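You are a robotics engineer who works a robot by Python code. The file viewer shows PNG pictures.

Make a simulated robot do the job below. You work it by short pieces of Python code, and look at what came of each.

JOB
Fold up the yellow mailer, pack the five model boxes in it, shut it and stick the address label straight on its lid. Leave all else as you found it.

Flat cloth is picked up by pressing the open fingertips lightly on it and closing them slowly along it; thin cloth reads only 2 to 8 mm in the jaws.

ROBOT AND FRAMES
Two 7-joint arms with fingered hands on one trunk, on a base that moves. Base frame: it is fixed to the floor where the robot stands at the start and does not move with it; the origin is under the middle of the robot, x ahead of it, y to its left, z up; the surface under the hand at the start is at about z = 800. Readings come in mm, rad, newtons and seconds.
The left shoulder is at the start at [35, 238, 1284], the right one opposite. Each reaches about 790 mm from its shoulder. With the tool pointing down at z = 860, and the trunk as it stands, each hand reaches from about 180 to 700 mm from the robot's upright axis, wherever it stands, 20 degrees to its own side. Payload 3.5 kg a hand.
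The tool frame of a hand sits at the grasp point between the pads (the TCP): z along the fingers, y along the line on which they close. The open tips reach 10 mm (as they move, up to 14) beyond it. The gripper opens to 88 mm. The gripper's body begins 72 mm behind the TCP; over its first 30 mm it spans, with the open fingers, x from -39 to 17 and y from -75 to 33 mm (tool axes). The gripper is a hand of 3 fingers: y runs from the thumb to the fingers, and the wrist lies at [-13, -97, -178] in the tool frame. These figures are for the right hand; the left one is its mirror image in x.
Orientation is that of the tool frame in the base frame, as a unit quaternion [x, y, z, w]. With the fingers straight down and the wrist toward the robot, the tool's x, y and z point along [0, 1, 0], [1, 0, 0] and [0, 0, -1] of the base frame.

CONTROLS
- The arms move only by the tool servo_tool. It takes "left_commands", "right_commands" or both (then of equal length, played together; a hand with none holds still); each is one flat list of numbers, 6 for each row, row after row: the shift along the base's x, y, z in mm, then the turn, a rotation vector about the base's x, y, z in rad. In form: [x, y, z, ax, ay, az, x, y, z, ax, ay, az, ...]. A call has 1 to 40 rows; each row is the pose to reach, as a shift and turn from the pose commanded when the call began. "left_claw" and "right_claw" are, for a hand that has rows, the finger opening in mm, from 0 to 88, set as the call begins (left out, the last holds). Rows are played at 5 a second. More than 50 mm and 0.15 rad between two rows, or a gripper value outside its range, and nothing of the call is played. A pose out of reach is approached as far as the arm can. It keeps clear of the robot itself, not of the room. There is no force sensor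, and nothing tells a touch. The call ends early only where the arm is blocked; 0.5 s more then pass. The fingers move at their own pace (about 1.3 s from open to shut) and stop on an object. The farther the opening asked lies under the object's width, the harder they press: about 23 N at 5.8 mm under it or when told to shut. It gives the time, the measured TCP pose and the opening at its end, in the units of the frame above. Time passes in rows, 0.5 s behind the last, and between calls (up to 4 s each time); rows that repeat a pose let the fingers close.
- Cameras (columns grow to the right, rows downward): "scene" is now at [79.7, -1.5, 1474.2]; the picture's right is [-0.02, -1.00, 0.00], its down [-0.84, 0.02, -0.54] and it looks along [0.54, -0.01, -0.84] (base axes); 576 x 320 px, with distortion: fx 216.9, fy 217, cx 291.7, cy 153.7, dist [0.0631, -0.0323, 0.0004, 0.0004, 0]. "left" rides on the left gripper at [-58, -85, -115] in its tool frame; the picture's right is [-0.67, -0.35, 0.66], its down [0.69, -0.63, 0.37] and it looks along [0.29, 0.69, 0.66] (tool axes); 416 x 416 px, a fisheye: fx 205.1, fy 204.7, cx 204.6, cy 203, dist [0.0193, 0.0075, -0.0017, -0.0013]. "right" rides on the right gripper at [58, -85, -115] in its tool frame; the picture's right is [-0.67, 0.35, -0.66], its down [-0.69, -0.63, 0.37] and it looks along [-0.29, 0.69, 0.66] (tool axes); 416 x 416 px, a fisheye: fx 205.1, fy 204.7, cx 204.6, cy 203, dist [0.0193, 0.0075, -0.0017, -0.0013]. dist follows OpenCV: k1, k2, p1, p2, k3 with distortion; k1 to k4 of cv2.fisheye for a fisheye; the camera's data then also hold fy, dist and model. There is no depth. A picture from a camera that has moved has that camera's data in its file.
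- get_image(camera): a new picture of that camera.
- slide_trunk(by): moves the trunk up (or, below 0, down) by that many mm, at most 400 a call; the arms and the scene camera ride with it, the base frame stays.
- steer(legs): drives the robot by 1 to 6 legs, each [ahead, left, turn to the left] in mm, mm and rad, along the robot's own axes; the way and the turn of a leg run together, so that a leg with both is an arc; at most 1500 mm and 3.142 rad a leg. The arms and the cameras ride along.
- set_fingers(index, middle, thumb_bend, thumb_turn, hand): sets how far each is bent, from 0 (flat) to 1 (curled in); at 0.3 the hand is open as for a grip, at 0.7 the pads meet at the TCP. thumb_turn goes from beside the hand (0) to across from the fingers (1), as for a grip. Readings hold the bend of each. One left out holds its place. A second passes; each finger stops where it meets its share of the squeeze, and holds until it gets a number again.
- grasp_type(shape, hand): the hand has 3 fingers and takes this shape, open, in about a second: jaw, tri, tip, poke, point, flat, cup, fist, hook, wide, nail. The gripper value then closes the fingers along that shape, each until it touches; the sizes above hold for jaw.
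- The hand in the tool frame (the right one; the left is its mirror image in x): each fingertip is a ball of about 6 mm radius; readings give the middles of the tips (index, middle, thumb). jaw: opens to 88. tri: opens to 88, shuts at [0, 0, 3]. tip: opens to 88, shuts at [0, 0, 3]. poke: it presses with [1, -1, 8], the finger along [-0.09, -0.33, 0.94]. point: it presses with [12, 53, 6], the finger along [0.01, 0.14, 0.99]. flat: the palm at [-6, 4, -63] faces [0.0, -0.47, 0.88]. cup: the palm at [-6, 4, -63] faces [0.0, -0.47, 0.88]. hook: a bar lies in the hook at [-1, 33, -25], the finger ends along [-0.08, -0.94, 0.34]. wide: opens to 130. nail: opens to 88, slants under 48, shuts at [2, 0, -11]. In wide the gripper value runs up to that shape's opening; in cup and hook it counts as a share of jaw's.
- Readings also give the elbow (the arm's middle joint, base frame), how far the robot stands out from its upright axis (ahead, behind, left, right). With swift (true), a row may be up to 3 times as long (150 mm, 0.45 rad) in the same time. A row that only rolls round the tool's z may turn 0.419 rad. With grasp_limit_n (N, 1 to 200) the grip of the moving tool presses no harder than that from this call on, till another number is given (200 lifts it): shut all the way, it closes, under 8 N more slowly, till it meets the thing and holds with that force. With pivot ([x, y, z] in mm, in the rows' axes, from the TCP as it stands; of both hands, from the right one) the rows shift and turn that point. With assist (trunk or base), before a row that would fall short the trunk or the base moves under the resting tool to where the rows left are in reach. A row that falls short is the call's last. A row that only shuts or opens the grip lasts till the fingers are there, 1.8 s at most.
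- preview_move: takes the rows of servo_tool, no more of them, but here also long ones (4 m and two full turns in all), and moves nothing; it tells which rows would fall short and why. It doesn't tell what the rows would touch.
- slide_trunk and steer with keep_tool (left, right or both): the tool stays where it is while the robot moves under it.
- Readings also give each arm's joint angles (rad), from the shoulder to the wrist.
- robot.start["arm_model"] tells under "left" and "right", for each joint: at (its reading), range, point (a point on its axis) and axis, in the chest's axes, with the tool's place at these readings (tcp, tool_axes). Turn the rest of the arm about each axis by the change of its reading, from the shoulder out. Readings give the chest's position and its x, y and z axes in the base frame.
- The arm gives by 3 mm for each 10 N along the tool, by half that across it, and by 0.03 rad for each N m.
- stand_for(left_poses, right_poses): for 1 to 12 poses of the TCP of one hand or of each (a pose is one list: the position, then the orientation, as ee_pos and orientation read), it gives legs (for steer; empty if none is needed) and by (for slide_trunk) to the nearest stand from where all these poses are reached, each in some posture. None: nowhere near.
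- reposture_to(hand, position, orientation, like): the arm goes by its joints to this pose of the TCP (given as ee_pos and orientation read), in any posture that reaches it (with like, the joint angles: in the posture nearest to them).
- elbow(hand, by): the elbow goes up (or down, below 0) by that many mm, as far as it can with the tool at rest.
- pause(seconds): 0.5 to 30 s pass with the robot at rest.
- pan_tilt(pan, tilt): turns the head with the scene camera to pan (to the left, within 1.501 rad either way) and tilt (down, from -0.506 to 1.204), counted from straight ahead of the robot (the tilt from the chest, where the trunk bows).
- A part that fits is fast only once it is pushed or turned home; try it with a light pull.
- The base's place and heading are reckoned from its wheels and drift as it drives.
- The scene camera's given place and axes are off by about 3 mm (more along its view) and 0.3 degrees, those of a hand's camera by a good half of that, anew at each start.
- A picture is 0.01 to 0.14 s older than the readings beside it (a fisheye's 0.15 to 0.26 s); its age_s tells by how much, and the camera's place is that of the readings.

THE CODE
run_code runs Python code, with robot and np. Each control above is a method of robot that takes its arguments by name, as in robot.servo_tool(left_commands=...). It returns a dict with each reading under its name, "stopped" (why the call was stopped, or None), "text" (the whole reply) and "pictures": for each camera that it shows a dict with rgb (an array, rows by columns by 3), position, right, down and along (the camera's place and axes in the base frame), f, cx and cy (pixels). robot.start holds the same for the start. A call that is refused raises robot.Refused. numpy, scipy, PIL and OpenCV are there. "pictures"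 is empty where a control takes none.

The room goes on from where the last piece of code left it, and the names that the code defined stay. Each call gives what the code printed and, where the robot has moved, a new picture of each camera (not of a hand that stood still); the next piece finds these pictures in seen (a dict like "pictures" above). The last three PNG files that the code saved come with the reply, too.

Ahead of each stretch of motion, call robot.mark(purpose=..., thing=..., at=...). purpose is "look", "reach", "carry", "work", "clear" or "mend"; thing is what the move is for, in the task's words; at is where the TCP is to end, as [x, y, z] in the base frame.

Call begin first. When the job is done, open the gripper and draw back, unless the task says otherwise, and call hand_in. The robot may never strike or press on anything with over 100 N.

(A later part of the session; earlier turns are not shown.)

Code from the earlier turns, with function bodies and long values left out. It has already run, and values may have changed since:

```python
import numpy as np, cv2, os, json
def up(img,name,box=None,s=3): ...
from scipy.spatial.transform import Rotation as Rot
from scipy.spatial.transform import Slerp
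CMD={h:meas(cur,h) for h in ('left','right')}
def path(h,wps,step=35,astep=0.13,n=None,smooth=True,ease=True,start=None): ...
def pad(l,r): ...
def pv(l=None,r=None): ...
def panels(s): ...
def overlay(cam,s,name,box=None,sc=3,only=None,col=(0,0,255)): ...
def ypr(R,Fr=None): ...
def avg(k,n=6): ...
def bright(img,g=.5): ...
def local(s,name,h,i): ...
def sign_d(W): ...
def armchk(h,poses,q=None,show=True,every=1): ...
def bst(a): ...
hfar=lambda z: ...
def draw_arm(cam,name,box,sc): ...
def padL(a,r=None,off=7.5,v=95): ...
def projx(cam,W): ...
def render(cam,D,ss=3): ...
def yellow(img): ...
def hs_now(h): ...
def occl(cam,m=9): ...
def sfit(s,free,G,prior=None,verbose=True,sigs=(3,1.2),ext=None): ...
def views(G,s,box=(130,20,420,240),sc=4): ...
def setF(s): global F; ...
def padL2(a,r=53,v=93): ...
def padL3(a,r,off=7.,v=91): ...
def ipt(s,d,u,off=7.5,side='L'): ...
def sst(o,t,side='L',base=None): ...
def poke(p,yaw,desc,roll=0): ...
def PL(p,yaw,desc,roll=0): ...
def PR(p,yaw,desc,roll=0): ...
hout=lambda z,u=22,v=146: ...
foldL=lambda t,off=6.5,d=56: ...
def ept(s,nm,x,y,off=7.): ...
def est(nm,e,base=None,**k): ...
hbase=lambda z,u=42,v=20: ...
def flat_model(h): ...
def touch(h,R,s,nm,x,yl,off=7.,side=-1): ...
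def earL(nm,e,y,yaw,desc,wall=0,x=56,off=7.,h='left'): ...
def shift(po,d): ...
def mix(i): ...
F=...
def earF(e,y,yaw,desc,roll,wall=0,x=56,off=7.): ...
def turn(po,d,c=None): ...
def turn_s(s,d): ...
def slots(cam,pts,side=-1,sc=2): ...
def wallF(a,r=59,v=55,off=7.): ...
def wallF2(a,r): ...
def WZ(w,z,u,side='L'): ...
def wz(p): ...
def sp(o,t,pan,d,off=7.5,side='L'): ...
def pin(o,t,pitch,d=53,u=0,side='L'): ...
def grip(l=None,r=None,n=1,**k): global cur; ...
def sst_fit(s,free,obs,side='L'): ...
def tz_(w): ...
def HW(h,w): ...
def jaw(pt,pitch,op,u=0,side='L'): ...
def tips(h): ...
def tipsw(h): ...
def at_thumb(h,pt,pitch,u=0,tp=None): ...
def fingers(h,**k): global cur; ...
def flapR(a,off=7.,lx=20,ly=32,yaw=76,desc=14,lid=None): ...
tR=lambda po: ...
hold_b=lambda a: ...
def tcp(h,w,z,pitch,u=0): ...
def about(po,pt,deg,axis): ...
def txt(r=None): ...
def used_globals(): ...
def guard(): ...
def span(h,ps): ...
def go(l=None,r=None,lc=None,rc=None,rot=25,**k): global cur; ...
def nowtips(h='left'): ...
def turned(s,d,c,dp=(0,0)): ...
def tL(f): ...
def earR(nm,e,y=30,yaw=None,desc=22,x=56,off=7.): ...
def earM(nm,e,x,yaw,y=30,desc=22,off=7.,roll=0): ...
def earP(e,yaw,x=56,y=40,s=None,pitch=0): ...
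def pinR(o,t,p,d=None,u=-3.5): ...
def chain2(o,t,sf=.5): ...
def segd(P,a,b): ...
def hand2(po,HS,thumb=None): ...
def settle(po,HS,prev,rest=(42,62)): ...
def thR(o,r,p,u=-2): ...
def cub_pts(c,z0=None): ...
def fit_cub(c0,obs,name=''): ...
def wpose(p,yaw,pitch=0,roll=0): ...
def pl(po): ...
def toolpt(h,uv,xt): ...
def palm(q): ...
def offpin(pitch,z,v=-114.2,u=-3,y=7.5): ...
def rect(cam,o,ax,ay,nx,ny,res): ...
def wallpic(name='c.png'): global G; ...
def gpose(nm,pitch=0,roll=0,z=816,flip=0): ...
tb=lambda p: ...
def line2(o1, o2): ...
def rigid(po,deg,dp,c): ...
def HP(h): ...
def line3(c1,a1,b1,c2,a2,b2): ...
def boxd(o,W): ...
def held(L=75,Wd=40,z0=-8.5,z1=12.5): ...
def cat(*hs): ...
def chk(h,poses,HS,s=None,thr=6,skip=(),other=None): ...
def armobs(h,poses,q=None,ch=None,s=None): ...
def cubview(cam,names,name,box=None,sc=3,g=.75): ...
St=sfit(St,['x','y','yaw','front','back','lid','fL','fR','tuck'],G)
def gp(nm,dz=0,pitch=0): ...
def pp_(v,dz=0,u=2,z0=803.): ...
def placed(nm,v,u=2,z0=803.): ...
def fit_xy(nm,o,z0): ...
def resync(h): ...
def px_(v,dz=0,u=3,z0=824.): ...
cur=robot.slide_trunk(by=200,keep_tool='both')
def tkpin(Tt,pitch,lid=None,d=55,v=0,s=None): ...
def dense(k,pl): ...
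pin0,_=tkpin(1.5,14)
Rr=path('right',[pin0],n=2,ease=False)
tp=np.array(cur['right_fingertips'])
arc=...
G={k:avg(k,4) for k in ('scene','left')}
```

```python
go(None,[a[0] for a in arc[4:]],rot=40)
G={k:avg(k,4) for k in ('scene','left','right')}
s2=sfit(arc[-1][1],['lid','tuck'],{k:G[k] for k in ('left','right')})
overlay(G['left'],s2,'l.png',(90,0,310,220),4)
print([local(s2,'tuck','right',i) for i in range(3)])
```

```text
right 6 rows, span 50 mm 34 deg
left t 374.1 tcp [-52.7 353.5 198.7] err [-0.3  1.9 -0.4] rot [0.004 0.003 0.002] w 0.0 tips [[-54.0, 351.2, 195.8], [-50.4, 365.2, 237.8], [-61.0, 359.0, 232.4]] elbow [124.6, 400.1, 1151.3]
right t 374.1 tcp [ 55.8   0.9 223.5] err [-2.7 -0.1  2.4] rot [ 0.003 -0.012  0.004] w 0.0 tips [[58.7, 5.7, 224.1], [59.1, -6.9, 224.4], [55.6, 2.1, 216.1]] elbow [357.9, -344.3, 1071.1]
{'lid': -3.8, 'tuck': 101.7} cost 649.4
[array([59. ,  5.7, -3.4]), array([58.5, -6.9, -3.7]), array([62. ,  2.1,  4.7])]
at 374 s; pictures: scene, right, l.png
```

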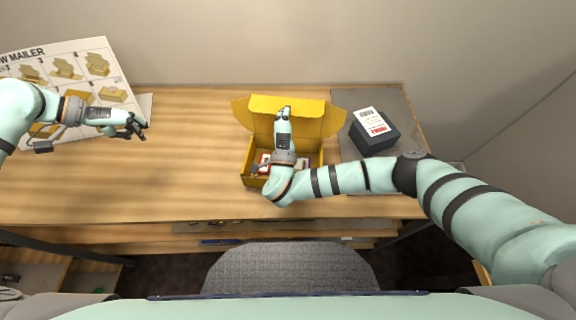

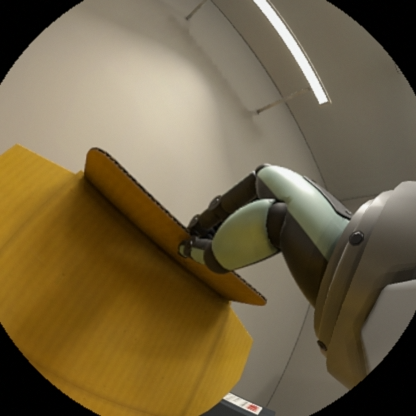

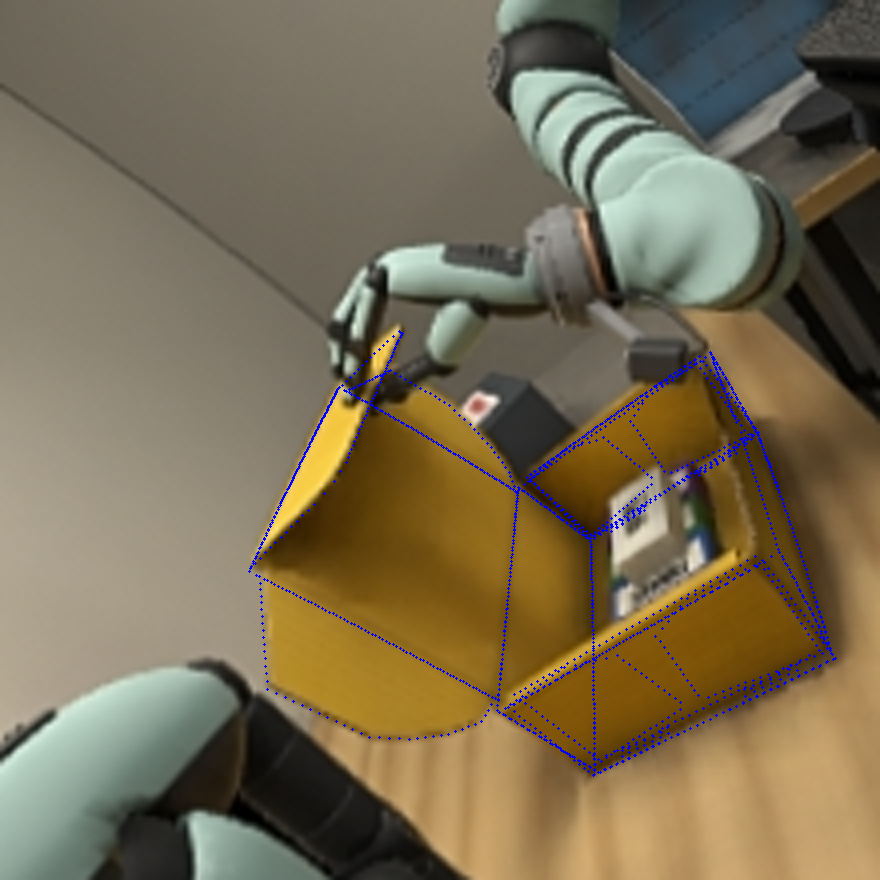

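```python
def flpin(h,s,gam=60,lead=0,d=50,sl=107,back=0,mid=None):
    nm='fL' if h=='left' else 'fR'; M=panels(s)[nm][0]; sg=-1 if h=='left' else 1
    dh,sh,n=M[:3,0],sg*M[:3,1],M[:3,2]; p=M[:3,3]+d*dh+sl*sh
    a=np.radians(lead); d2=np.cos(a)*dh+np.sin(a)*n; n2=np.cos(a)*n-np.sin(a)*dh
    z=-(np.cos(np.radians(gam))*d2+np.sin(np.radians(gam))*sh); R=np.array([np.cross(n2,z),n2,z]).T
    m=np.array(mid if mid is not None else [-1*sg,-0.5,2.7]); return (p-R@m-back*z,R)
def sL_(f,phi,T_=50,back=82): return dict(St,fL=f,fR=f,tuck=T_,back=back,lid=180-phi-back)
seqF=[(0,93.7,22),(10,93.7,20),(22,93.7,17),(35,93.7,13),(48,93.5,9),(61,93,5),(74,92,0),(85,91,-4),(92,89,-7),(93,82,-7),(93,74,-7),(93,66,-7),(93,58,-7),(93,50,-7),(92,43,-7),(92,37,-7)]
SS=[sL_(f,phi) for f,phi,ld in seqF]
PF={h:[flpin(h,s,58,q[2]) for s,q in zip(SS,seqF)] for h in ('left','right')}
for h in PF:
    o='left' if h=='right' else 'right'
    print(h,[F.l(p[0]).round(0).tolist() for p in PF[h][::3]],ypr(PF[h][0][1]),ypr(PF[h][8][1]),ypr(PF[h][-1][1]))
    chk(h,PF[h],HW(h,4),s=lambda i:SS[i],thr=8,skip=('fL','fR'),other=lambda i:(PF[o][i],HW(o,4)))
    pre=path(h,[flpin(h,SS[0],58,22,back=45)],step=60,astep=.14)
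    q_,out=armchk(h,pre,show=False); print(' pre',len(pre),out[:,0].max().round(1),q_.round(2))
    armobs(h,PF[h],q=q_,s=lambda i:SS[i]); armchk(h,PF[h],q=q_,every=4)
```

```text
left [[93.0, 159.0, 182.0], [63.0, 149.0, 184.0], [40.0, 121.0, 184.0], [20.0, 104.0, 174.0], [-15.0, 104.0, 138.0], [-31.0, 105.0, 97.0]] [-156.    4.   31.] [-95.  -0.  33.] [-131.  -38.   84.]
  row 16 {'ix0-front+': 7.2}
 pre 13 0.3 [ 1.27  0.44 -0.52  0.38  2.82 -2.83 -1.55]
left arm {'table': (83, 16), 'err': (-5, 1), 'near': (351, 12), 'far': (-590, 1), 'disp': (486, 9), 'label': (500, 1), 'lid': (151, 9), 'fL': (129, 2), 'fR': (299, 10), 'tuck': (107, 14)} end elbow [ 18.  87. 960.] [-0.23 -0.11  0.05  1.84  1.65 -1.14 -2.75]
0 err 5.0 table 290 sign 206 reach 590 wrist [155. 272. 338.] elbow [ 377.  164. 1200.] [ 1.28  0.32 -0.24  0.21  2.3  -2.64 -1.84]
4 err 0.0 table 205 sign 219 reach 489 wrist [ 47. 268. 343.] elbow [ 276.  220. 1051.] [ 0.69  0.35 -0.06  1.38  2.1  -2.28 -1.12]
8 err 0.0 table 165 sign 309 reach 399 wrist [-45. 209. 338.] elbow [208. 172. 991.] [ 0.42  0.16 -0.03  1.85  1.51 -1.97 -0.88]
12 err 0.1 table 168 sign 379 reach 353 wrist [-163.  207.  231.] elbow [ 61. 105. 955.] [-0.08 -0.07  0.02  2.06  1.28 -1.41 -1.86]
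15 err 0.1 table 85 sign 404 reach 402 wrist [-202.  209.  133.] elbow [ 18.  87. 960.] [-0.23 -0.11  0.05  1.84  1.65 -1.14 -2.75]
right [[93.0, -159.0, 182.0], [63.0, -149.0, 184.0], [40.0, -121.0, 184.0], [20.0, -104.0, 174.0], [-15.0, -104.0, 138.0], [-31.0, -105.0, 97.0]] [156.   4. -31.] [ 95.  -0. -33.] [131. -38. -84.]
  row 16 {'ix0-front+': 7.2}
 pre 19 88.0 [ 1.87  0.93 -2.54  1.64 -2.35 -0.92  2.91]
right arm {'table': (97, 16), 'err': (-79, 1), 'near': (313, 12), 'far': (-460, 1), 'disp': (175, 1), 'label': (176, 1), 'lid': (143, 16), 'fL': (299, 10), 'fR': (124, 1), 'tuck': (107, 14)} end elbow [ 406. -392. 1159.] [ 1.25  0.48 -2.4   1.94 -0.15 -1.99  1.5 ]
0 err 79.5 table 264 sign 773 reach 460 wrist [  76. -296.  312.] elbow [ 409. -436. 1348.] [ 1.81  0.81 -2.54  1.55 -2.29 -0.92  2.91]
4 err 23.1 table 287 sign 750 reach 400 wrist [  18. -267.  335.] elbow [ 398. -438. 1382.] [ 1.93  0.85 -2.54  1.85 -1.89 -0.51  2.91]
8 err 0.0 table 290 sign 704 reach 350 wrist [ -45. -209.  338.] elbow [ 403. -421. 1381.] [ 1.92  0.81 -2.4   2.07 -0.34 -0.5   1.75]
12 err 0.0 table 185 sign 737 reach 320 wrist [-163. -206.  231.] elbow [ 427. -395. 1264.] [ 1.57  0.6  -2.4   2.19 -0.06 -1.6   1.58]
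15 err 0.0 table 99 sign 754 reach 379 wrist [-202. -209.  133.] elbow [ 406. -392. 1159.] [ 1.25  0.48 -2.4   1.94 -0.15 -1.99  1.5 ]
at 374 s; pictures: none, as the robot has not moved
```

```python
def flpin(h,s,gam=20,lead=0,d=50,sl=104,back=0,mid=None):
    nm='fL' if h=='left' else 'fR'; M=panels(s)[nm][0]; sg=-1 if h=='left' else 1
    dh,sh,n=M[:3,0],sg*M[:3,1],M[:3,2]; p=M[:3,3]+d*dh+sl*sh
    o=np.cos(np.radians(gam))*dh+np.sin(np.radians(gam))*sh; a=np.radians(lead)
    o2=np.cos(a)*o+np.sin(a)*n; n2=np.cos(a)*n-np.sin(a)*o
    y,z=-n2,-o2; R=np.array([np.cross(y,z),y,z]).T
    m=np.array(mid if mid is not None else [-1*sg,-1.5,2.7]); return (p-R@m-back*z,R)
# f, phi, lead, gamma
seqF=[(0,93.7,12,20),(9,93.7,11,20),(21,93.7,7,21),(34,93.7,1,22),(47,93.5,-5,23),(60,93,-11,24),(73,92,-17,26),(84,90.5,-22,28),(91,88,-25,31),(93,82,-25,38),(93,74,-25,46),(93,66,-25,54),(93,58,-25,62),(93,50,-25,70),(92.5,44,-25,76),(92,39,-25,81)]
SS=[sL_(q[0],q[1]) for q in seqF]
PF={h:[flpin(h,s,q[3],q[2]) for s,q in zip(SS,seqF)] for h in ('left','right')}
rel=[tkpin(Tt,pt,ld)[0] for Tt,pt,ld in ((97,73,-2),(86,68,0),(74,62,2),(66,58,3))]
preR=flpin('right',SS[0],20,12,back=42); preL=flpin('left',SS[0],20,12,back=42)
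midR=Slerp([0,1],Rot.from_matrix([rel[-1][1],preR[1]]))
wR=[(F.w([15,-12,282]),midR(.08).as_matrix()),(F.w([0,-120,268]),midR(.45).as_matrix()),(F.w([35,-222,220]),midR(.85).as_matrix()),preR]
Rr=rel+path('right',wR,step=45,astep=.14,start=rel[-1]); Lr=path('left',[preL],step=45,astep=.14)
print(len(Rr),len(Lr),F.l(preR[0]).round(0))
chk('right',Rr[4:],HW('right',44),s=SS[0],thr=12); chk('left',Lr,HW('left',44),s=SS[0],thr=12)
Q={'right':armobs('right',Rr,s=SS[0]),'left':armobs('left',Lr,s=SS[0])}
for h in PF:
    o='left' if h=='right' else 'right'
    chk(h,PF[h],HW(h,4),s=lambda i:SS[i],thr=8,skip=('fL','fR'),other=lambda i:(PF[o][i],HW(o,4)))
    armobs(h,PF[h],q=Q[h],s=lambda i:SS[i]); armchk(h,PF[h],q=Q[h],every=4)
a,b=pad(Lr,Rr); t=pv(a+PF['left'],b+PF['right'])
```

```text
16 13 [  87. -198.  194.]
right arm {'table': (137, 1), 'err': (0, 16), 'near': (246, 10), 'far': (-452, 1), 'disp': (156, 16), 'label': (174, 16), 'lid': (180, 1), 'fL': (215, 1), 'fR': (178, 1), 'tuck': (136, 4)} end elbow [ 237. -599. 1129.] [ 0.4   1.12 -0.81  1.9  -0.34 -0.21  2.87]
left arm {'table': (193, 13), 'err': (0, 13), 'near': (456, 1), 'far': (-479, 7), 'disp': (570, 13), 'label': (583, 13), 'lid': (229, 13), 'fL': (178, 13), 'fR': (427, 13), 'tuck': (217, 13)} end elbow [ 184.  346. 1084.] [ 0.45  0.88 -0.53  1.49  2.21 -0.53  0.29]
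  row 16 {'th0-tuck+': 6.8}
left arm {'table': (145, 16), 'err': (0, 16), 'near': (334, 12), 'far': (-470, 1), 'disp': (404, 10), 'label': (423, 10), 'lid': (131, 16), 'fL': (134, 16), 'fR': (213, 10), 'tuck': (67, 16)} end elbow [ 310.  281. 1141.] [ 1.05  0.72 -1.89  2.06  2.31  2.01 -0.15]
0 err 0.0 table 181 sign 219 reach 470 wrist [-34. 308. 229.] elbow [ 198.  332. 1076.] [ 0.49  0.82 -0.62  1.49  2.11 -0.43  0.32]
4 err 0.2 table 206 sign 315 reach 361 wrist [-123.  204.  254.] elbow [ 277.  353. 1225.] [ 1.18  1.08 -1.78  2.02  2.48  1.09 -0.04]
8 err 0.0 table 217 sign 298 reach 341 wrist [-151.   93.  265.] elbow [ 326.  290. 1193.] [ 1.2   0.8  -1.74  2.11  2.54  1.92 -0.25]
12 err 0.0 table 180 sign 307 reach 336 wrist [-192.   89.  228.] elbow [ 320.  283. 1164.] [ 1.13  0.75 -1.84  2.13  2.39  2.05 -0.21]
15 err 0.2 table 147 sign 316 reach 351 wrist [-208.   94.  193.] elbow [ 310.  281. 1141.] [ 1.05  0.72 -1.89  2.06  2.31  2.01 -0.15]
  row 16 {'th0-tuck+': 6.8}
right arm {'table': (150, 16), 'err': (0, 16), 'near': (331, 6), 'far': (-401, 1), 'disp': (130, 1), 'label': (148, 1), 'lid': (131, 16), 'fL': (213, 10), 'fR': (134, 12), 'tuck': (67, 16)} end elbow [  69. -343.  958.] [-0.16  0.01 -0.72  1.95 -0.6  -1.45  2.97]
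0 err 0.1 table 181 sign 799 reach 401 wrist [ -34. -308.  229.] elbow [ 260. -575. 1111.] [ 0.48  1.02 -0.9   1.85 -0.32 -0.29  2.86]
4 err 0.1 table 202 sign 721 reach 331 wrist [-123. -204.  254.] elbow [ 231. -521. 1034.] [ 0.33  0.72 -0.82  2.15  0.03 -1.37  2.96]
8 err 0.0 table 183 sign 627 reach 359 wrist [-151.  -93.  265.] elbow [ 162. -354.  959.] [ 0.14  0.08 -0.68  2.03 -0.26 -1.78  2.97]
12 err 0.0 table 180 sign 641 reach 362 wrist [-193.  -89.  228.] elbow [  97. -341.  955.] [-0.07  0.01 -0.72  2.02 -0.48 -1.62  2.97]
15 err 0.3 table 152 sign 653 reach 377 wrist [-208.  -94.  193.] elbow [  69. -343.  958.] [-0.16  0.01 -0.72  1.95 -0.6  -1.45  2.97]
preview: every row is in reach
left fingertips at the last pose, as now bent (base frame): [[472.0, 44.0, 903.0], [433.0, 59.0, 915.0], [443.0, 57.0, 923.0]]
right fingertips at the last pose, as now bent (base frame): [[466.0, -172.0, 905.0], [459.0, -172.0, 893.0], [460.0, -164.0, 904.0]]
at 374 s; pictures: scene
```

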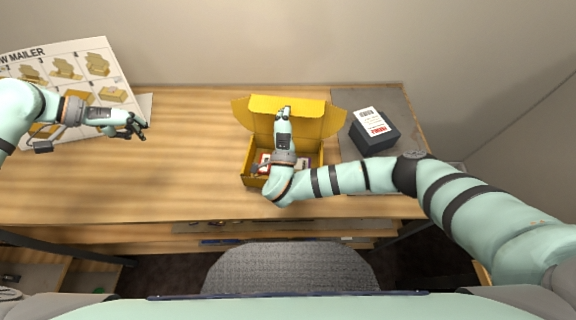

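```python
wR=[(F.w([14,-15,284]),midR(.08).as_matrix()),(F.w([18,-135,285]),midR(.45).as_matrix()),(F.w([62,-226,232]),midR(.85).as_matrix()),preR]
Rr=rel+path('right',wR,step=45,astep=.14,start=rel[-1]); print(len(Rr))
fine=path('right',wR,step=12,ease=False,start=rel[-1])
for T_ in (44,58): chk('right',fine[3:],HW('right',44),s=sL_(0,93.7,T_),thr=10); print('-')
armobs('right',Rr,s=SS[0]); t=pv(None,Rr)
```

```text
16
-
-
right arm {'table': (137, 1), 'err': (0, 16), 'near': (246, 10), 'far': (-452, 1), 'disp': (156, 16), 'label': (174, 16), 'lid': (180, 1), 'fL': (215, 1), 'fR': (178, 1), 'tuck': (136, 4)} end elbow [ 235. -598. 1125.] [ 0.38  1.11 -0.79  1.9  -0.26 -0.21  2.78]
preview: every row is in reach
right fingertips at the last pose, as now bent (base frame): [[572.0, -262.0, 998.0], [572.0, -267.0, 986.0], [563.0, -262.0, 994.0]]
at 374 s; pictures: scene
```

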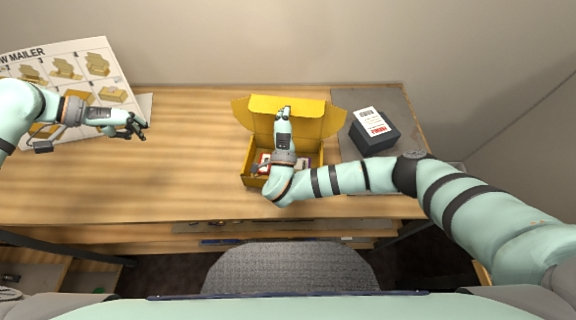

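```python
wR=[(F.w([14,-8,286]),midR(.08).as_matrix()),(F.w([14,-70,290]),midR(.55).as_matrix()),(F.w([40,-170,272]),midR(.88).as_matrix()),(F.w([74,-222,222]),midR(.98).as_matrix()),preR]
Rr=rel+path('right',wR,step=45,astep=.14,start=rel[-1]); print(len(Rr))
fine=path('right',wR,step=12,ease=False,start=rel[-1])
for T_ in (44,58): chk('right',fine[3:],HW('right',44),s=sL_(0,93.7,T_),thr=8); print('-')
armobs('right',Rr,s=SS[0]); t=pv(None,Rr)
```

```text
18
-
-
right arm {'table': (137, 1), 'err': (0, 18), 'near': (260, 12), 'far': (-452, 1), 'disp': (156, 18), 'label': (174, 18), 'lid': (180, 1), 'fL': (215, 1), 'fR': (178, 1), 'tuck': (136, 4)} end elbow [ 237. -599. 1129.] [ 0.4   1.12 -0.81  1.9  -0.34 -0.21  2.87]
preview: every row is in reach
right fingertips at the last pose, as now bent (base frame): [[572.0, -262.0, 998.0], [572.0, -267.0, 986.0], [563.0, -262.0, 994.0]]
at 374 s; pictures: scene
```

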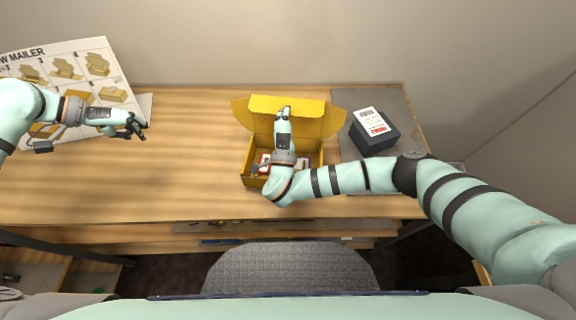

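```python
robot.mark(purpose='reach',thing='dust flaps of the yellow mailer',at=[float(v) for v in PF['right'][0][0]])
cur=robot.grasp_type(shape='jaw',hand='left'); print(cur['stopped'])
Lr=path('left',[preL],n=len(Rr))
go(Lr,Rr,lc=44,rc=44,rot=125); print(cur['left_joint angles'],cur['right_joint angles'])
G={k:avg(k,6) for k in ('scene','left','right')}
s2=sfit(SS[0],['x','y','yaw','lid','tuck','fL','fR'],G)
views(G,s2,box=(180,40,400,220),sc=5)
```

```text
None
left 18 rows, span 207 mm 94 deg
right 18 rows, span 218 mm 95 deg
left t 379.6 tcp [ 87.8 199.4 194.9] err [1.  1.4 0.9] rot [ 0.001  0.    -0.01 ] w 43.8 tips [[116.2, 198.3, 199.9], [115.1, 205.5, 186.2], [59.3, 191.3, 193.6]] elbow [182.8, 344.4, 1083.8]
right t 379.6 tcp [  87.6 -198.   194.2] err [0.8 0.  0.2] rot [-0.001 -0.    -0.006] w 44.4 tips [[115.9, -199.4, 197.8], [115.3, -204.3, 186.3], [59.7, -190.5, 193.6]] elbow [226.2, -594.0, 1115.3]
[0.442, 0.881, -0.517, 1.501, 2.213, -0.553, 0.297] [0.33, 1.079, -0.714, 1.916, -0.023, -0.223, 2.506]
{'x': 492.5, 'y': -64.4, 'yaw': -2.2, 'lid': 7.6, 'tuck': 48.8, 'fL': -3.6, 'fR': -2.3} cost 5997.7
at 380 s; pictures: scene, right, left, s.png, l.png, r.png
```

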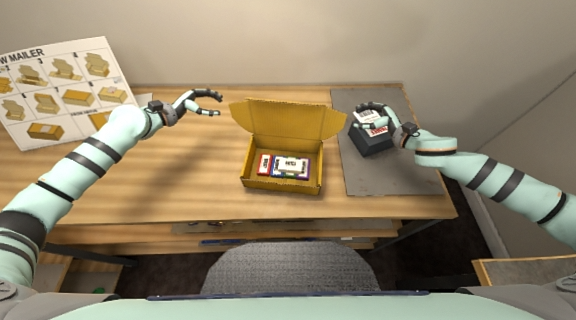

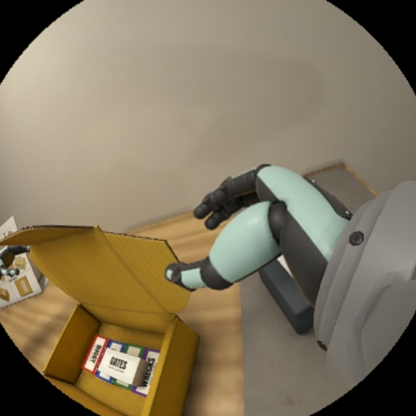

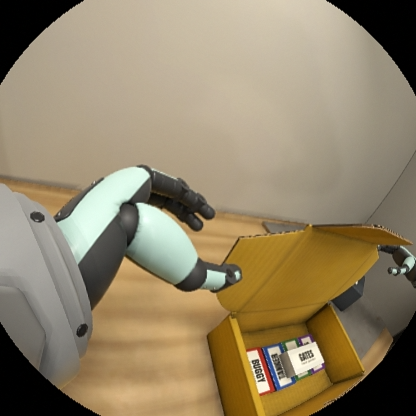

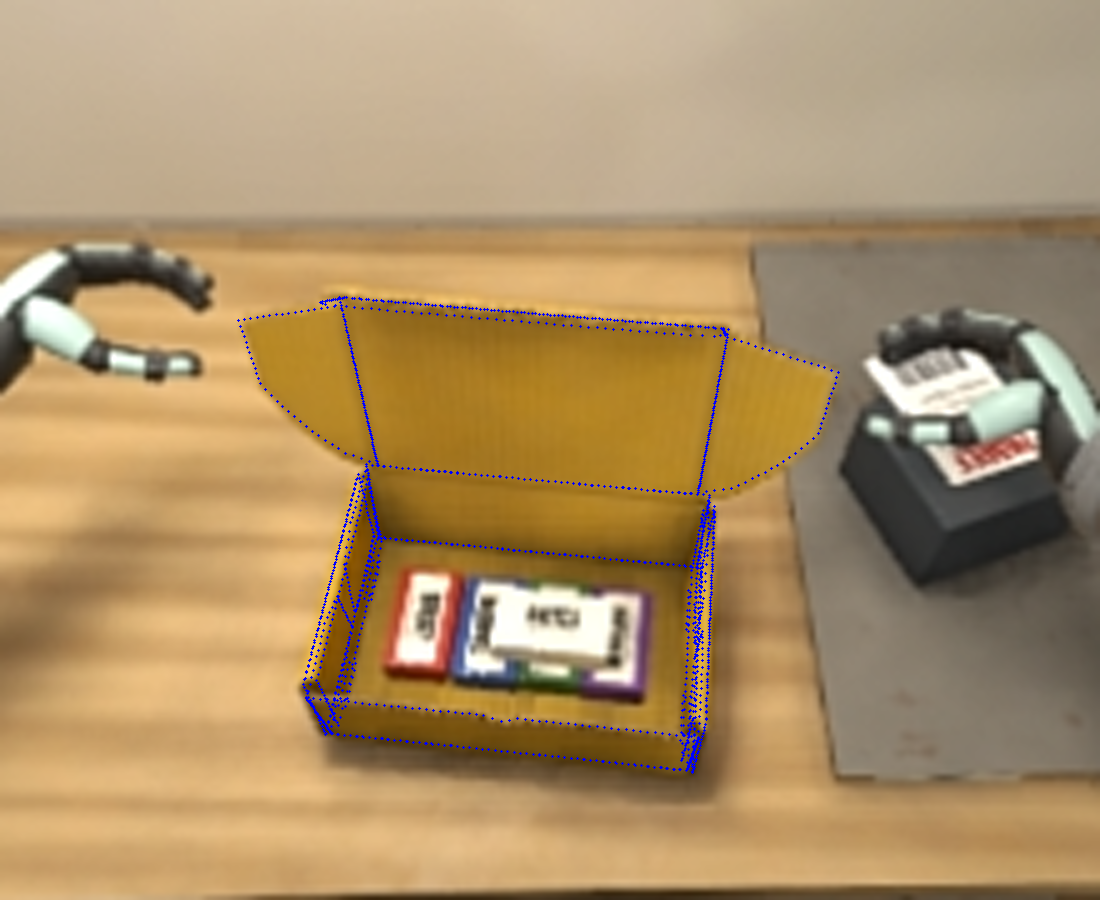

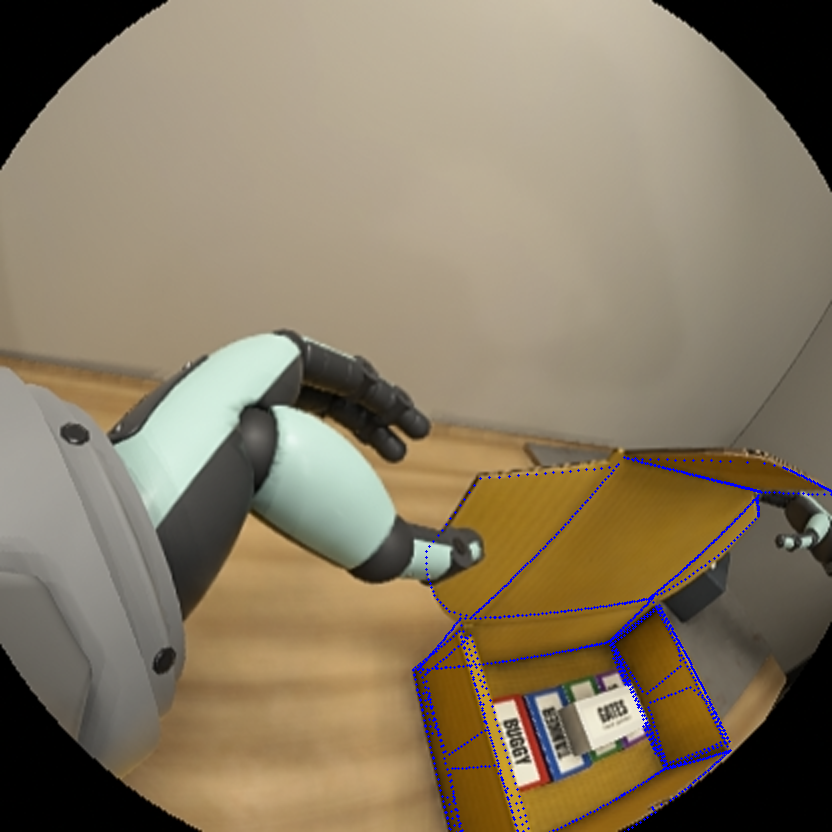

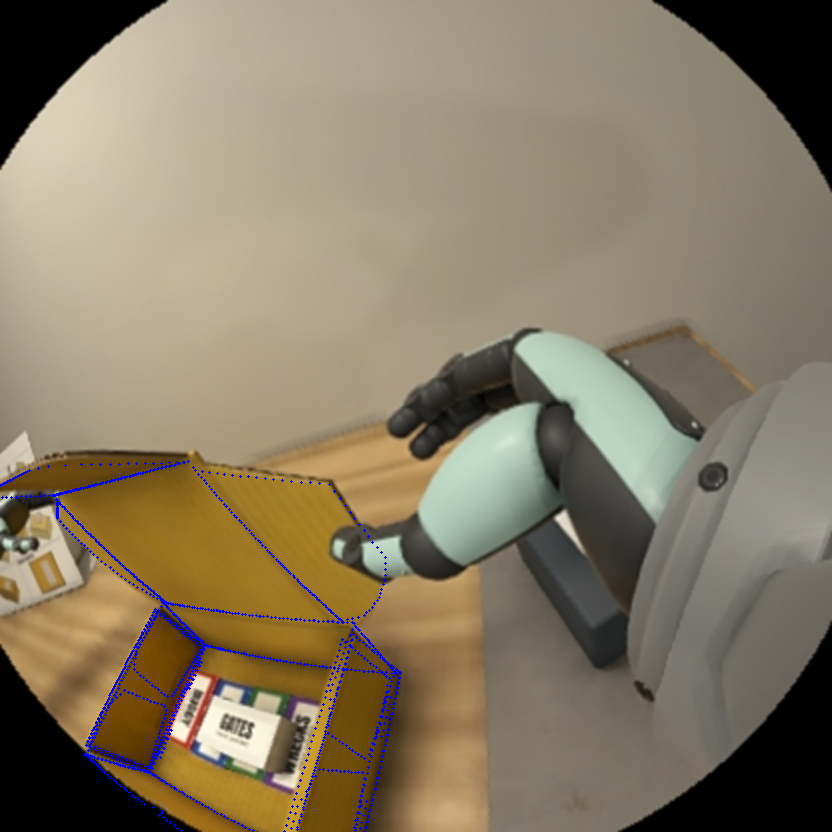

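```python
import inspect
G={k:avg(k,4) for k in ('scene','left','right')}
views(G,s2)
```

```text
at 380 s; pictures: s.png, l.png, r.png
```

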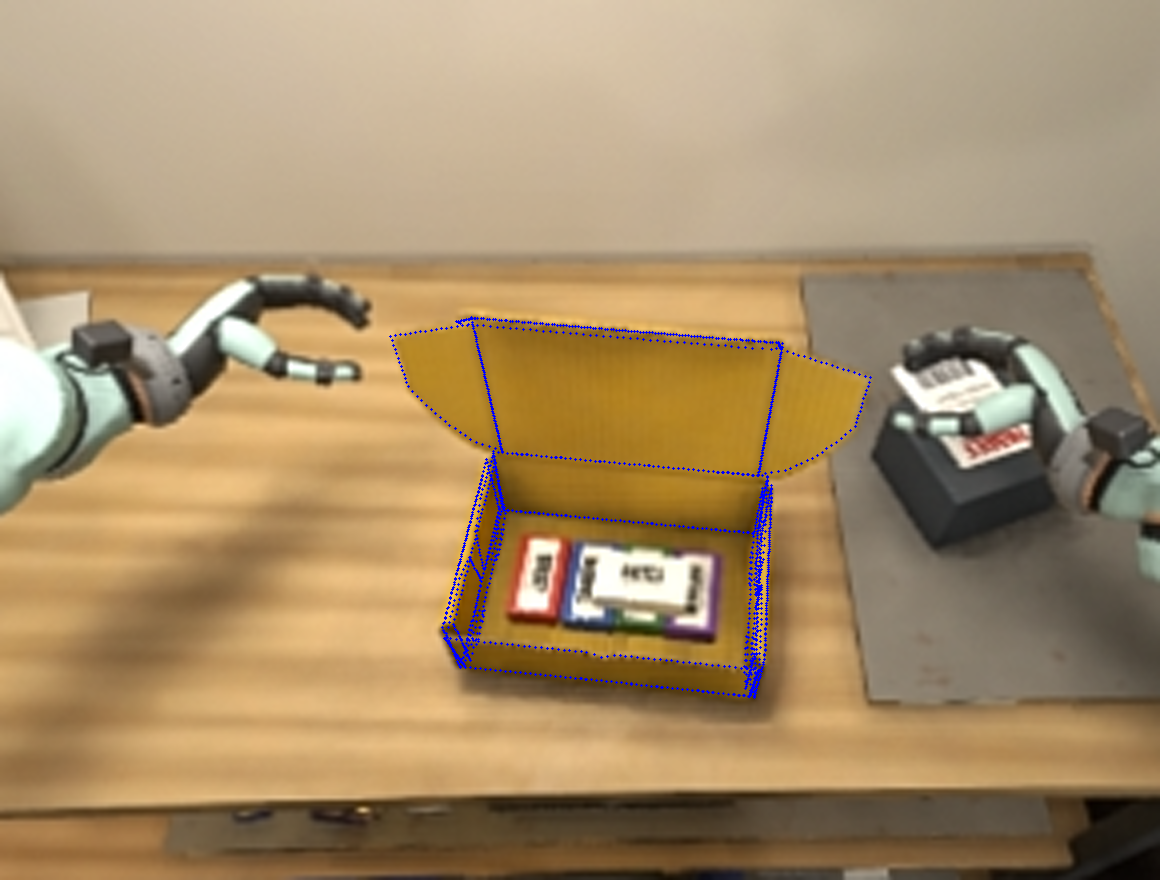

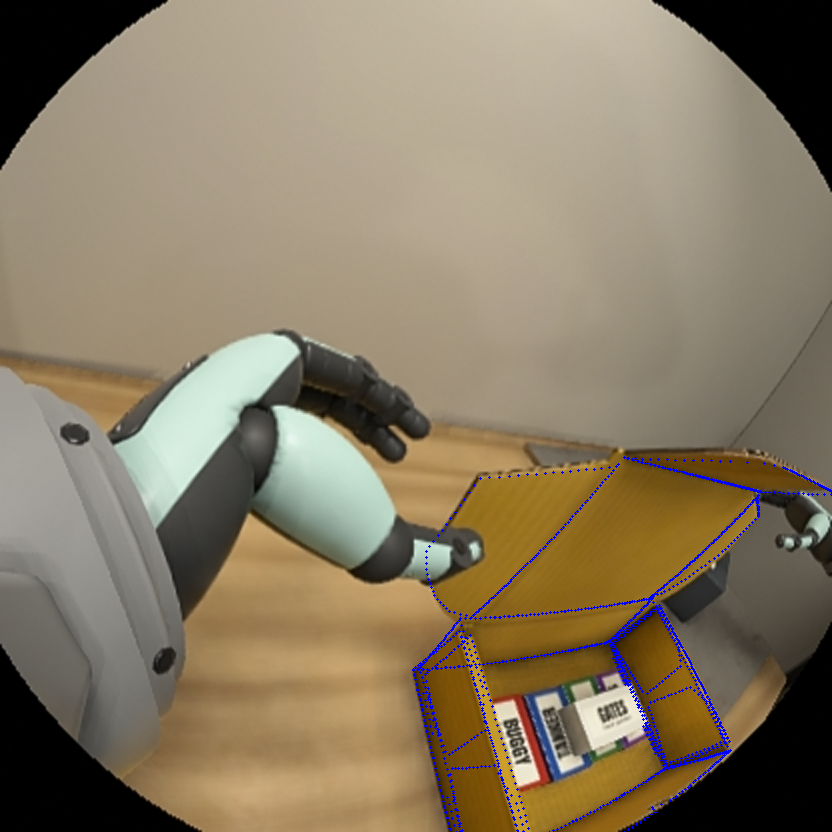

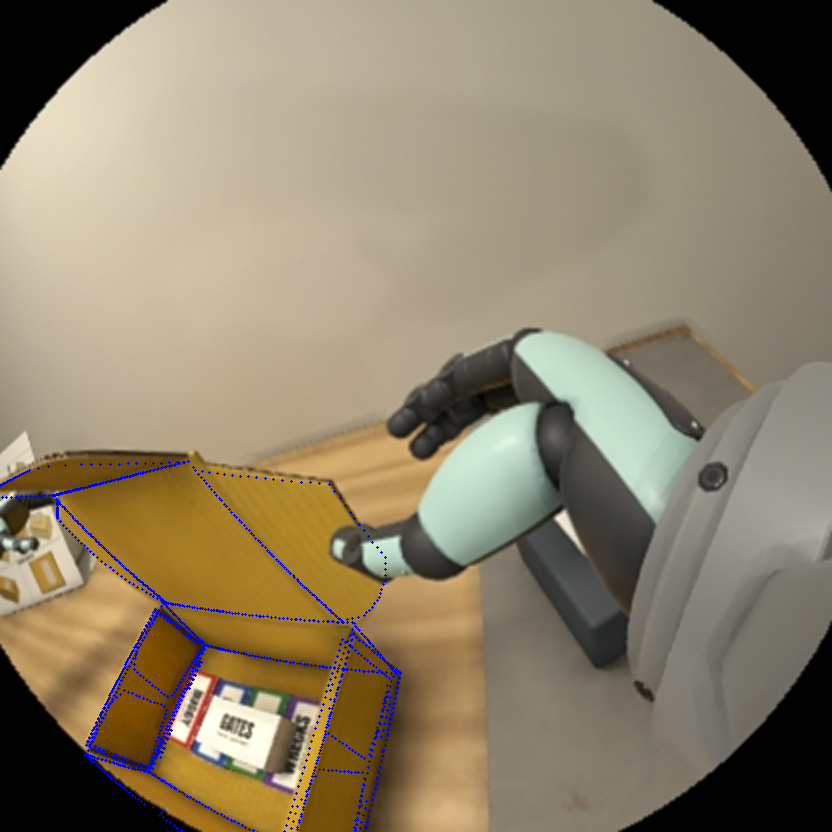

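```python
s3=sfit(s2,['x','y','yaw','lid','fL','fR','tuck'],G)
for h in ('left','right'):
    print(h,'CMD',F.l(CMD[h][0]).round(1))
    for i in (0,4,8,15):
        print(i,F.l(PF[h][i][0]).round(1), (np.linalg.inv(panels(s3)['fL' if h=='left' else 'fR'][0])@np.r_[PF[h][i][0],1])[:3].round(1))
inL=path('left',[PF['left'][0]],step=25); inR=path('right',[PF['right'][0]],step=25)
print(len(inL),len(inR))
t=pv(inL+PF['left'][1:],inR+PF['right'][1:])
```

```text
{'x': 492.5, 'y': -64.4, 'yaw': -2.2, 'lid': 7.6, 'fL': -3.6, 'fR': -2.3, 'tuck': 48.8} cost 5999.8
left CMD [ 86.8 198.  194. ]
0 [ 94.6 159.4 179.5] [  52.3 -105.7   -1.9]
4 [ 56.6 143.7 181.8] [  34.2 -107.8   35. ]
8 [ 32.1 108.6 177.7] [  -2.4 -103.6   57.2]
15 [-26.5 107.8 102.1] [ -6.9 -27.6 115.2]
right CMD [  86.8 -198.   194. ]
0 [  94.6 -159.4  179.5] [ 53.  105.7  -3.5]
4 [  56.6 -143.7  181.8] [ 35.8 107.8  33.9]
8 [  32.1 -108.6  177.7] [ -0.2 103.6  57. ]
15 [ -26.5 -107.8  102.1] [ -3.4  27.6 115.1]
2 2
preview: every row is in reach
left fingertips at the last pose, as now bent (base frame): [[485.0, 67.0, 899.0], [477.0, 68.0, 887.0], [459.0, 17.0, 908.0]]
right fingertips at the last pose, as now bent (base frame): [[474.0, -197.0, 899.0], [467.0, -196.0, 886.0], [453.0, -144.0, 908.0]]
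at 380 s; pictures: scene
```

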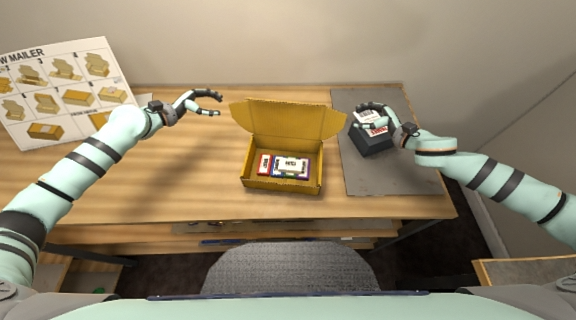

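```python
robot.mark(purpose='reach',thing='dust flaps of the yellow mailer',at=[float(x) for x in PF['left'][0][0]])
inL=path('left',[PF['left'][0]],n=3); inR=path('right',[PF['right'][0]],n=3)
go(inL,inR,lc=30,rc=30)
for h,nm in (('left','fL'),('right','fR')): print(h,[local(s3,nm,h,i) for i in range(3)])
grip(l=0,r=0)
for h,nm in (('left','fL'),('right','fR')): print(h,[local(s3,nm,h,i) for i in range(3)],cur[h+'_fingertips'])
G={k:avg(k,3) for k in ('scene','left','right')}
views(G,s3)
```

```text
left 3 rows, span 42 mm 0 deg
right 3 rows, span 42 mm 0 deg
left t 380.7 tcp [ 95.  158.6 180.3] err [ 0.4 -0.8  0.8] rot [ 0.001  0.    -0.01 ] w 26.3 tips [[108.9, 157.5, 184.3], [112.9, 163.4, 170.9], [82.3, 154.5, 180.1]] elbow [195.9, 331.3, 1074.9]
right t 380.7 tcp [  95.3 -160.2  180.4] err [ 0.7 -0.8  0.9] rot [-0.001 -0.    -0.006] w 27.5 tips [[111.0, -160.0, 184.3], [113.6, -165.8, 172.0], [83.7, -157.6, 181.3]] elbow [244.6, -571.7, 1087.7]
left [array([  51.2, -110.6,  -16.3]), array([ 57.4, -97.3, -20. ]), array([  46.6, -106.3,   10. ])]
right [array([ 54.2, 110.7, -19.8]), array([ 60.1,  98.4, -22.2]), array([ 50.7, 107.5,   7.4])]
left t 383.1 tcp [ 94.9 158.7 179.9] err [ 0.3 -0.7  0.4] rot [ 0.002  0.002 -0.01 ] w 0.1 tips [[98.9, 155.2, 185.0], [99.4, 158.5, 174.4], [89.4, 156.1, 179.9]] elbow [195.9, 331.3, 1074.9]
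right t 383.1 tcp [  95.7 -158.5  179. ] err [ 1.1  0.9 -0.5] rot [ 0.     0.001 -0.005] w 0.6 tips [[99.4, -155.4, 182.2], [99.0, -159.6, 170.7], [88.7, -156.1, 178.3]] elbow [244.6, -571.7, 1087.7]
left [array([  48.4, -111.3,   -6.5]), array([  51.6, -100.7,   -6.8]), array([  48.6, -106.2,    3. ])] [[-6.2, 3.3, 2.1], [4.8, 4.3, 2.9], [-0.6, -5.9, 1.4]]
right [array([ 49.2, 108.5,  -8.4]), array([53.3, 97. , -7.9]), array([ 49.5, 104.5,   2.3])] [[4.3, 3.1, 2.4], [-7.9, 3.4, 2.5], [-0.3, -7.3, 1.1]]
at 383 s; pictures: scene, right, left, s.png, l.png, r.png
```

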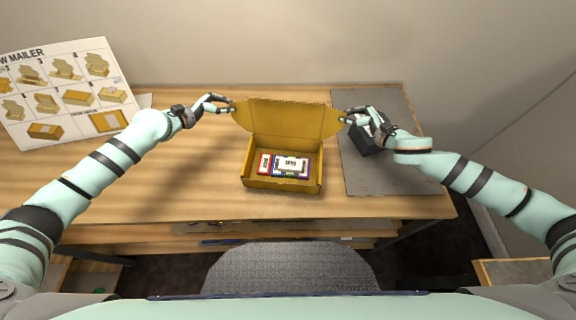

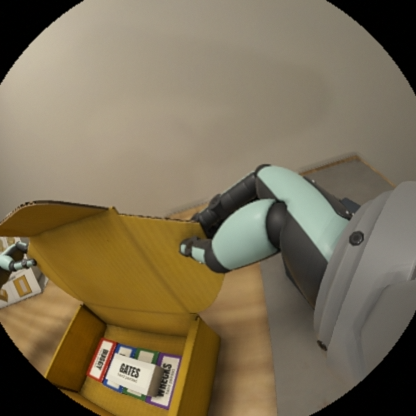

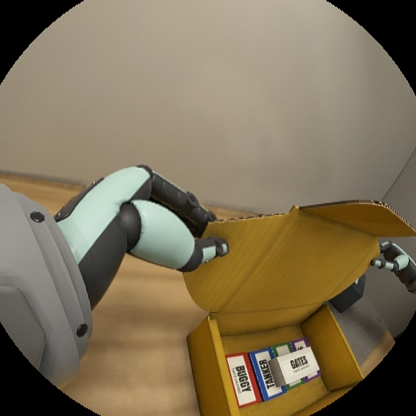

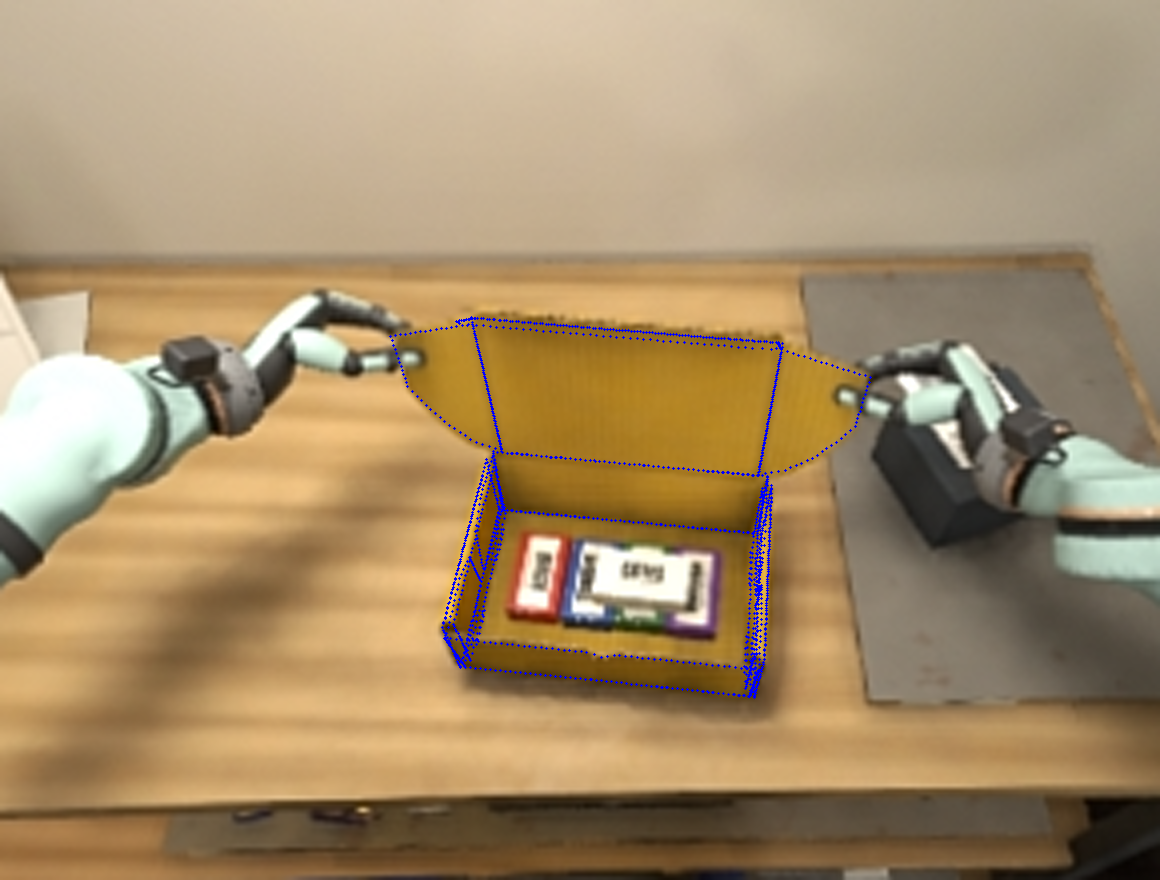

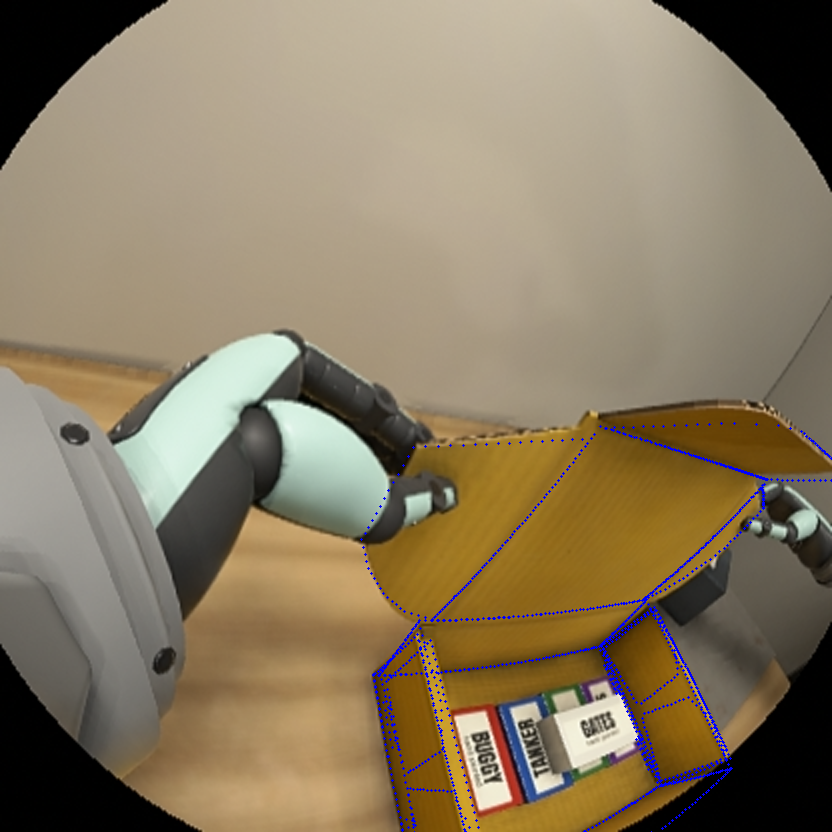

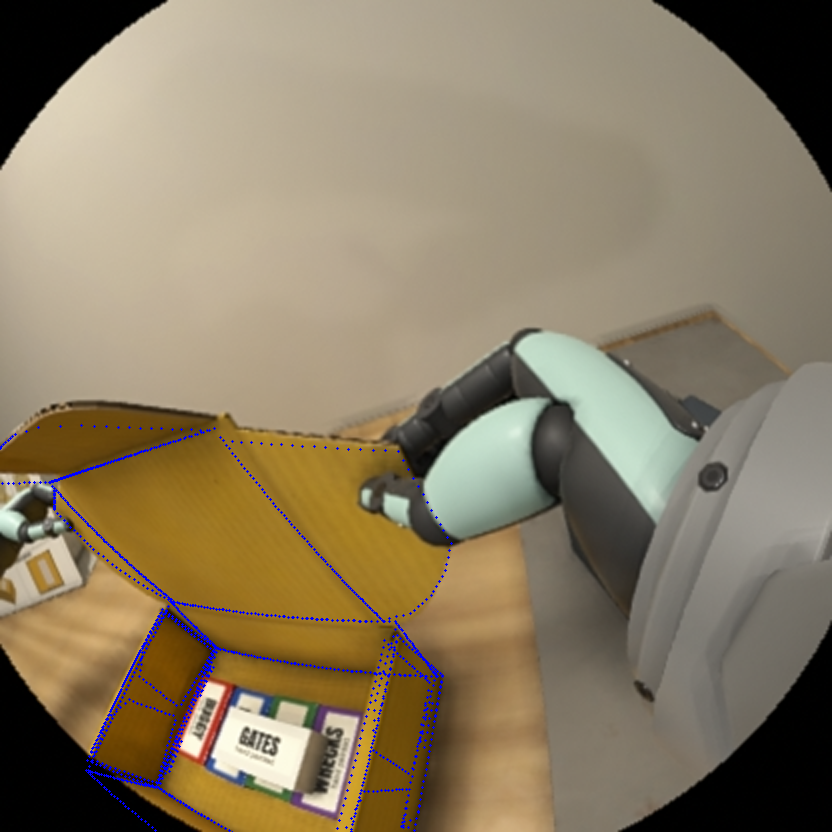

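```python
robot.mark(purpose='work',thing='fold in the dust flaps of the yellow mailer',at=[float(x) for x in PF['left'][9][0]])
go(PF['left'][1:10],PF['right'][1:10],rot=100)
G={k:avg(k,3) for k in ('scene','left','right')}
s4=sfit(dict(SS[9],x=492.5,y=-64.4),['x','y','yaw','lid','fL','fR','tuck'],G)
for h,nm in (('left','fL'),('right','fR')): print(h,[local(s4,nm,h,i) for i in range(3)],cur[h+'_fingertips'])
views(G,s4)
```

```text
left 9 rows, span 90 mm 61 deg
right 9 rows, span 90 mm 61 deg
left t 385.5 tcp [ 21.  113.6 173.8] err [-0.7  6.8  2.2] rot [ 0.009 -0.011  0.01 ] w 0.6 tips [[26.8, 116.6, 175.3], [22.4, 118.4, 162.9], [21.4, 106.7, 175.5]] elbow [311.3, 295.3, 1165.5]
right t 385.5 tcp [  19.6 -108.2  175.2] err [-2.2 -1.3  3.6] rot [-0.006 -0.008 -0.015] w 0.0 tips [[25.8, -107.9, 177.6], [18.2, -111.4, 163.5], [18.7, -99.7, 176.7]] elbow [141.4, -335.0, 955.8]
{'x': 492.0, 'y': -57.9, 'yaw': -2.2, 'lid': 15.9, 'fL': 97.5, 'fR': 85.2, 'tuck': 50.7} cost 7315.9
left [array([  45.9, -109. ,   -8.8]), array([ 51.6, -97.3, -11.4]), array([  52.5, -109.9,    0.3])] [[-4.2, 4.2, 2.9], [8.7, 7.1, 4.2], [-1.4, -6.7, 2.1]]
right [array([ 47.4, 111.3,  -3.8]), array([57. , 98.4, -6.4]), array([ 53.8, 111.4,   4.9])] [[5.1, 1.2, 4.1], [-10.7, 5.0, 2.9], [0.6, -8.4, 1.7]]
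at 386 s; pictures: scene, right, left, s.png, l.png, r.png
```

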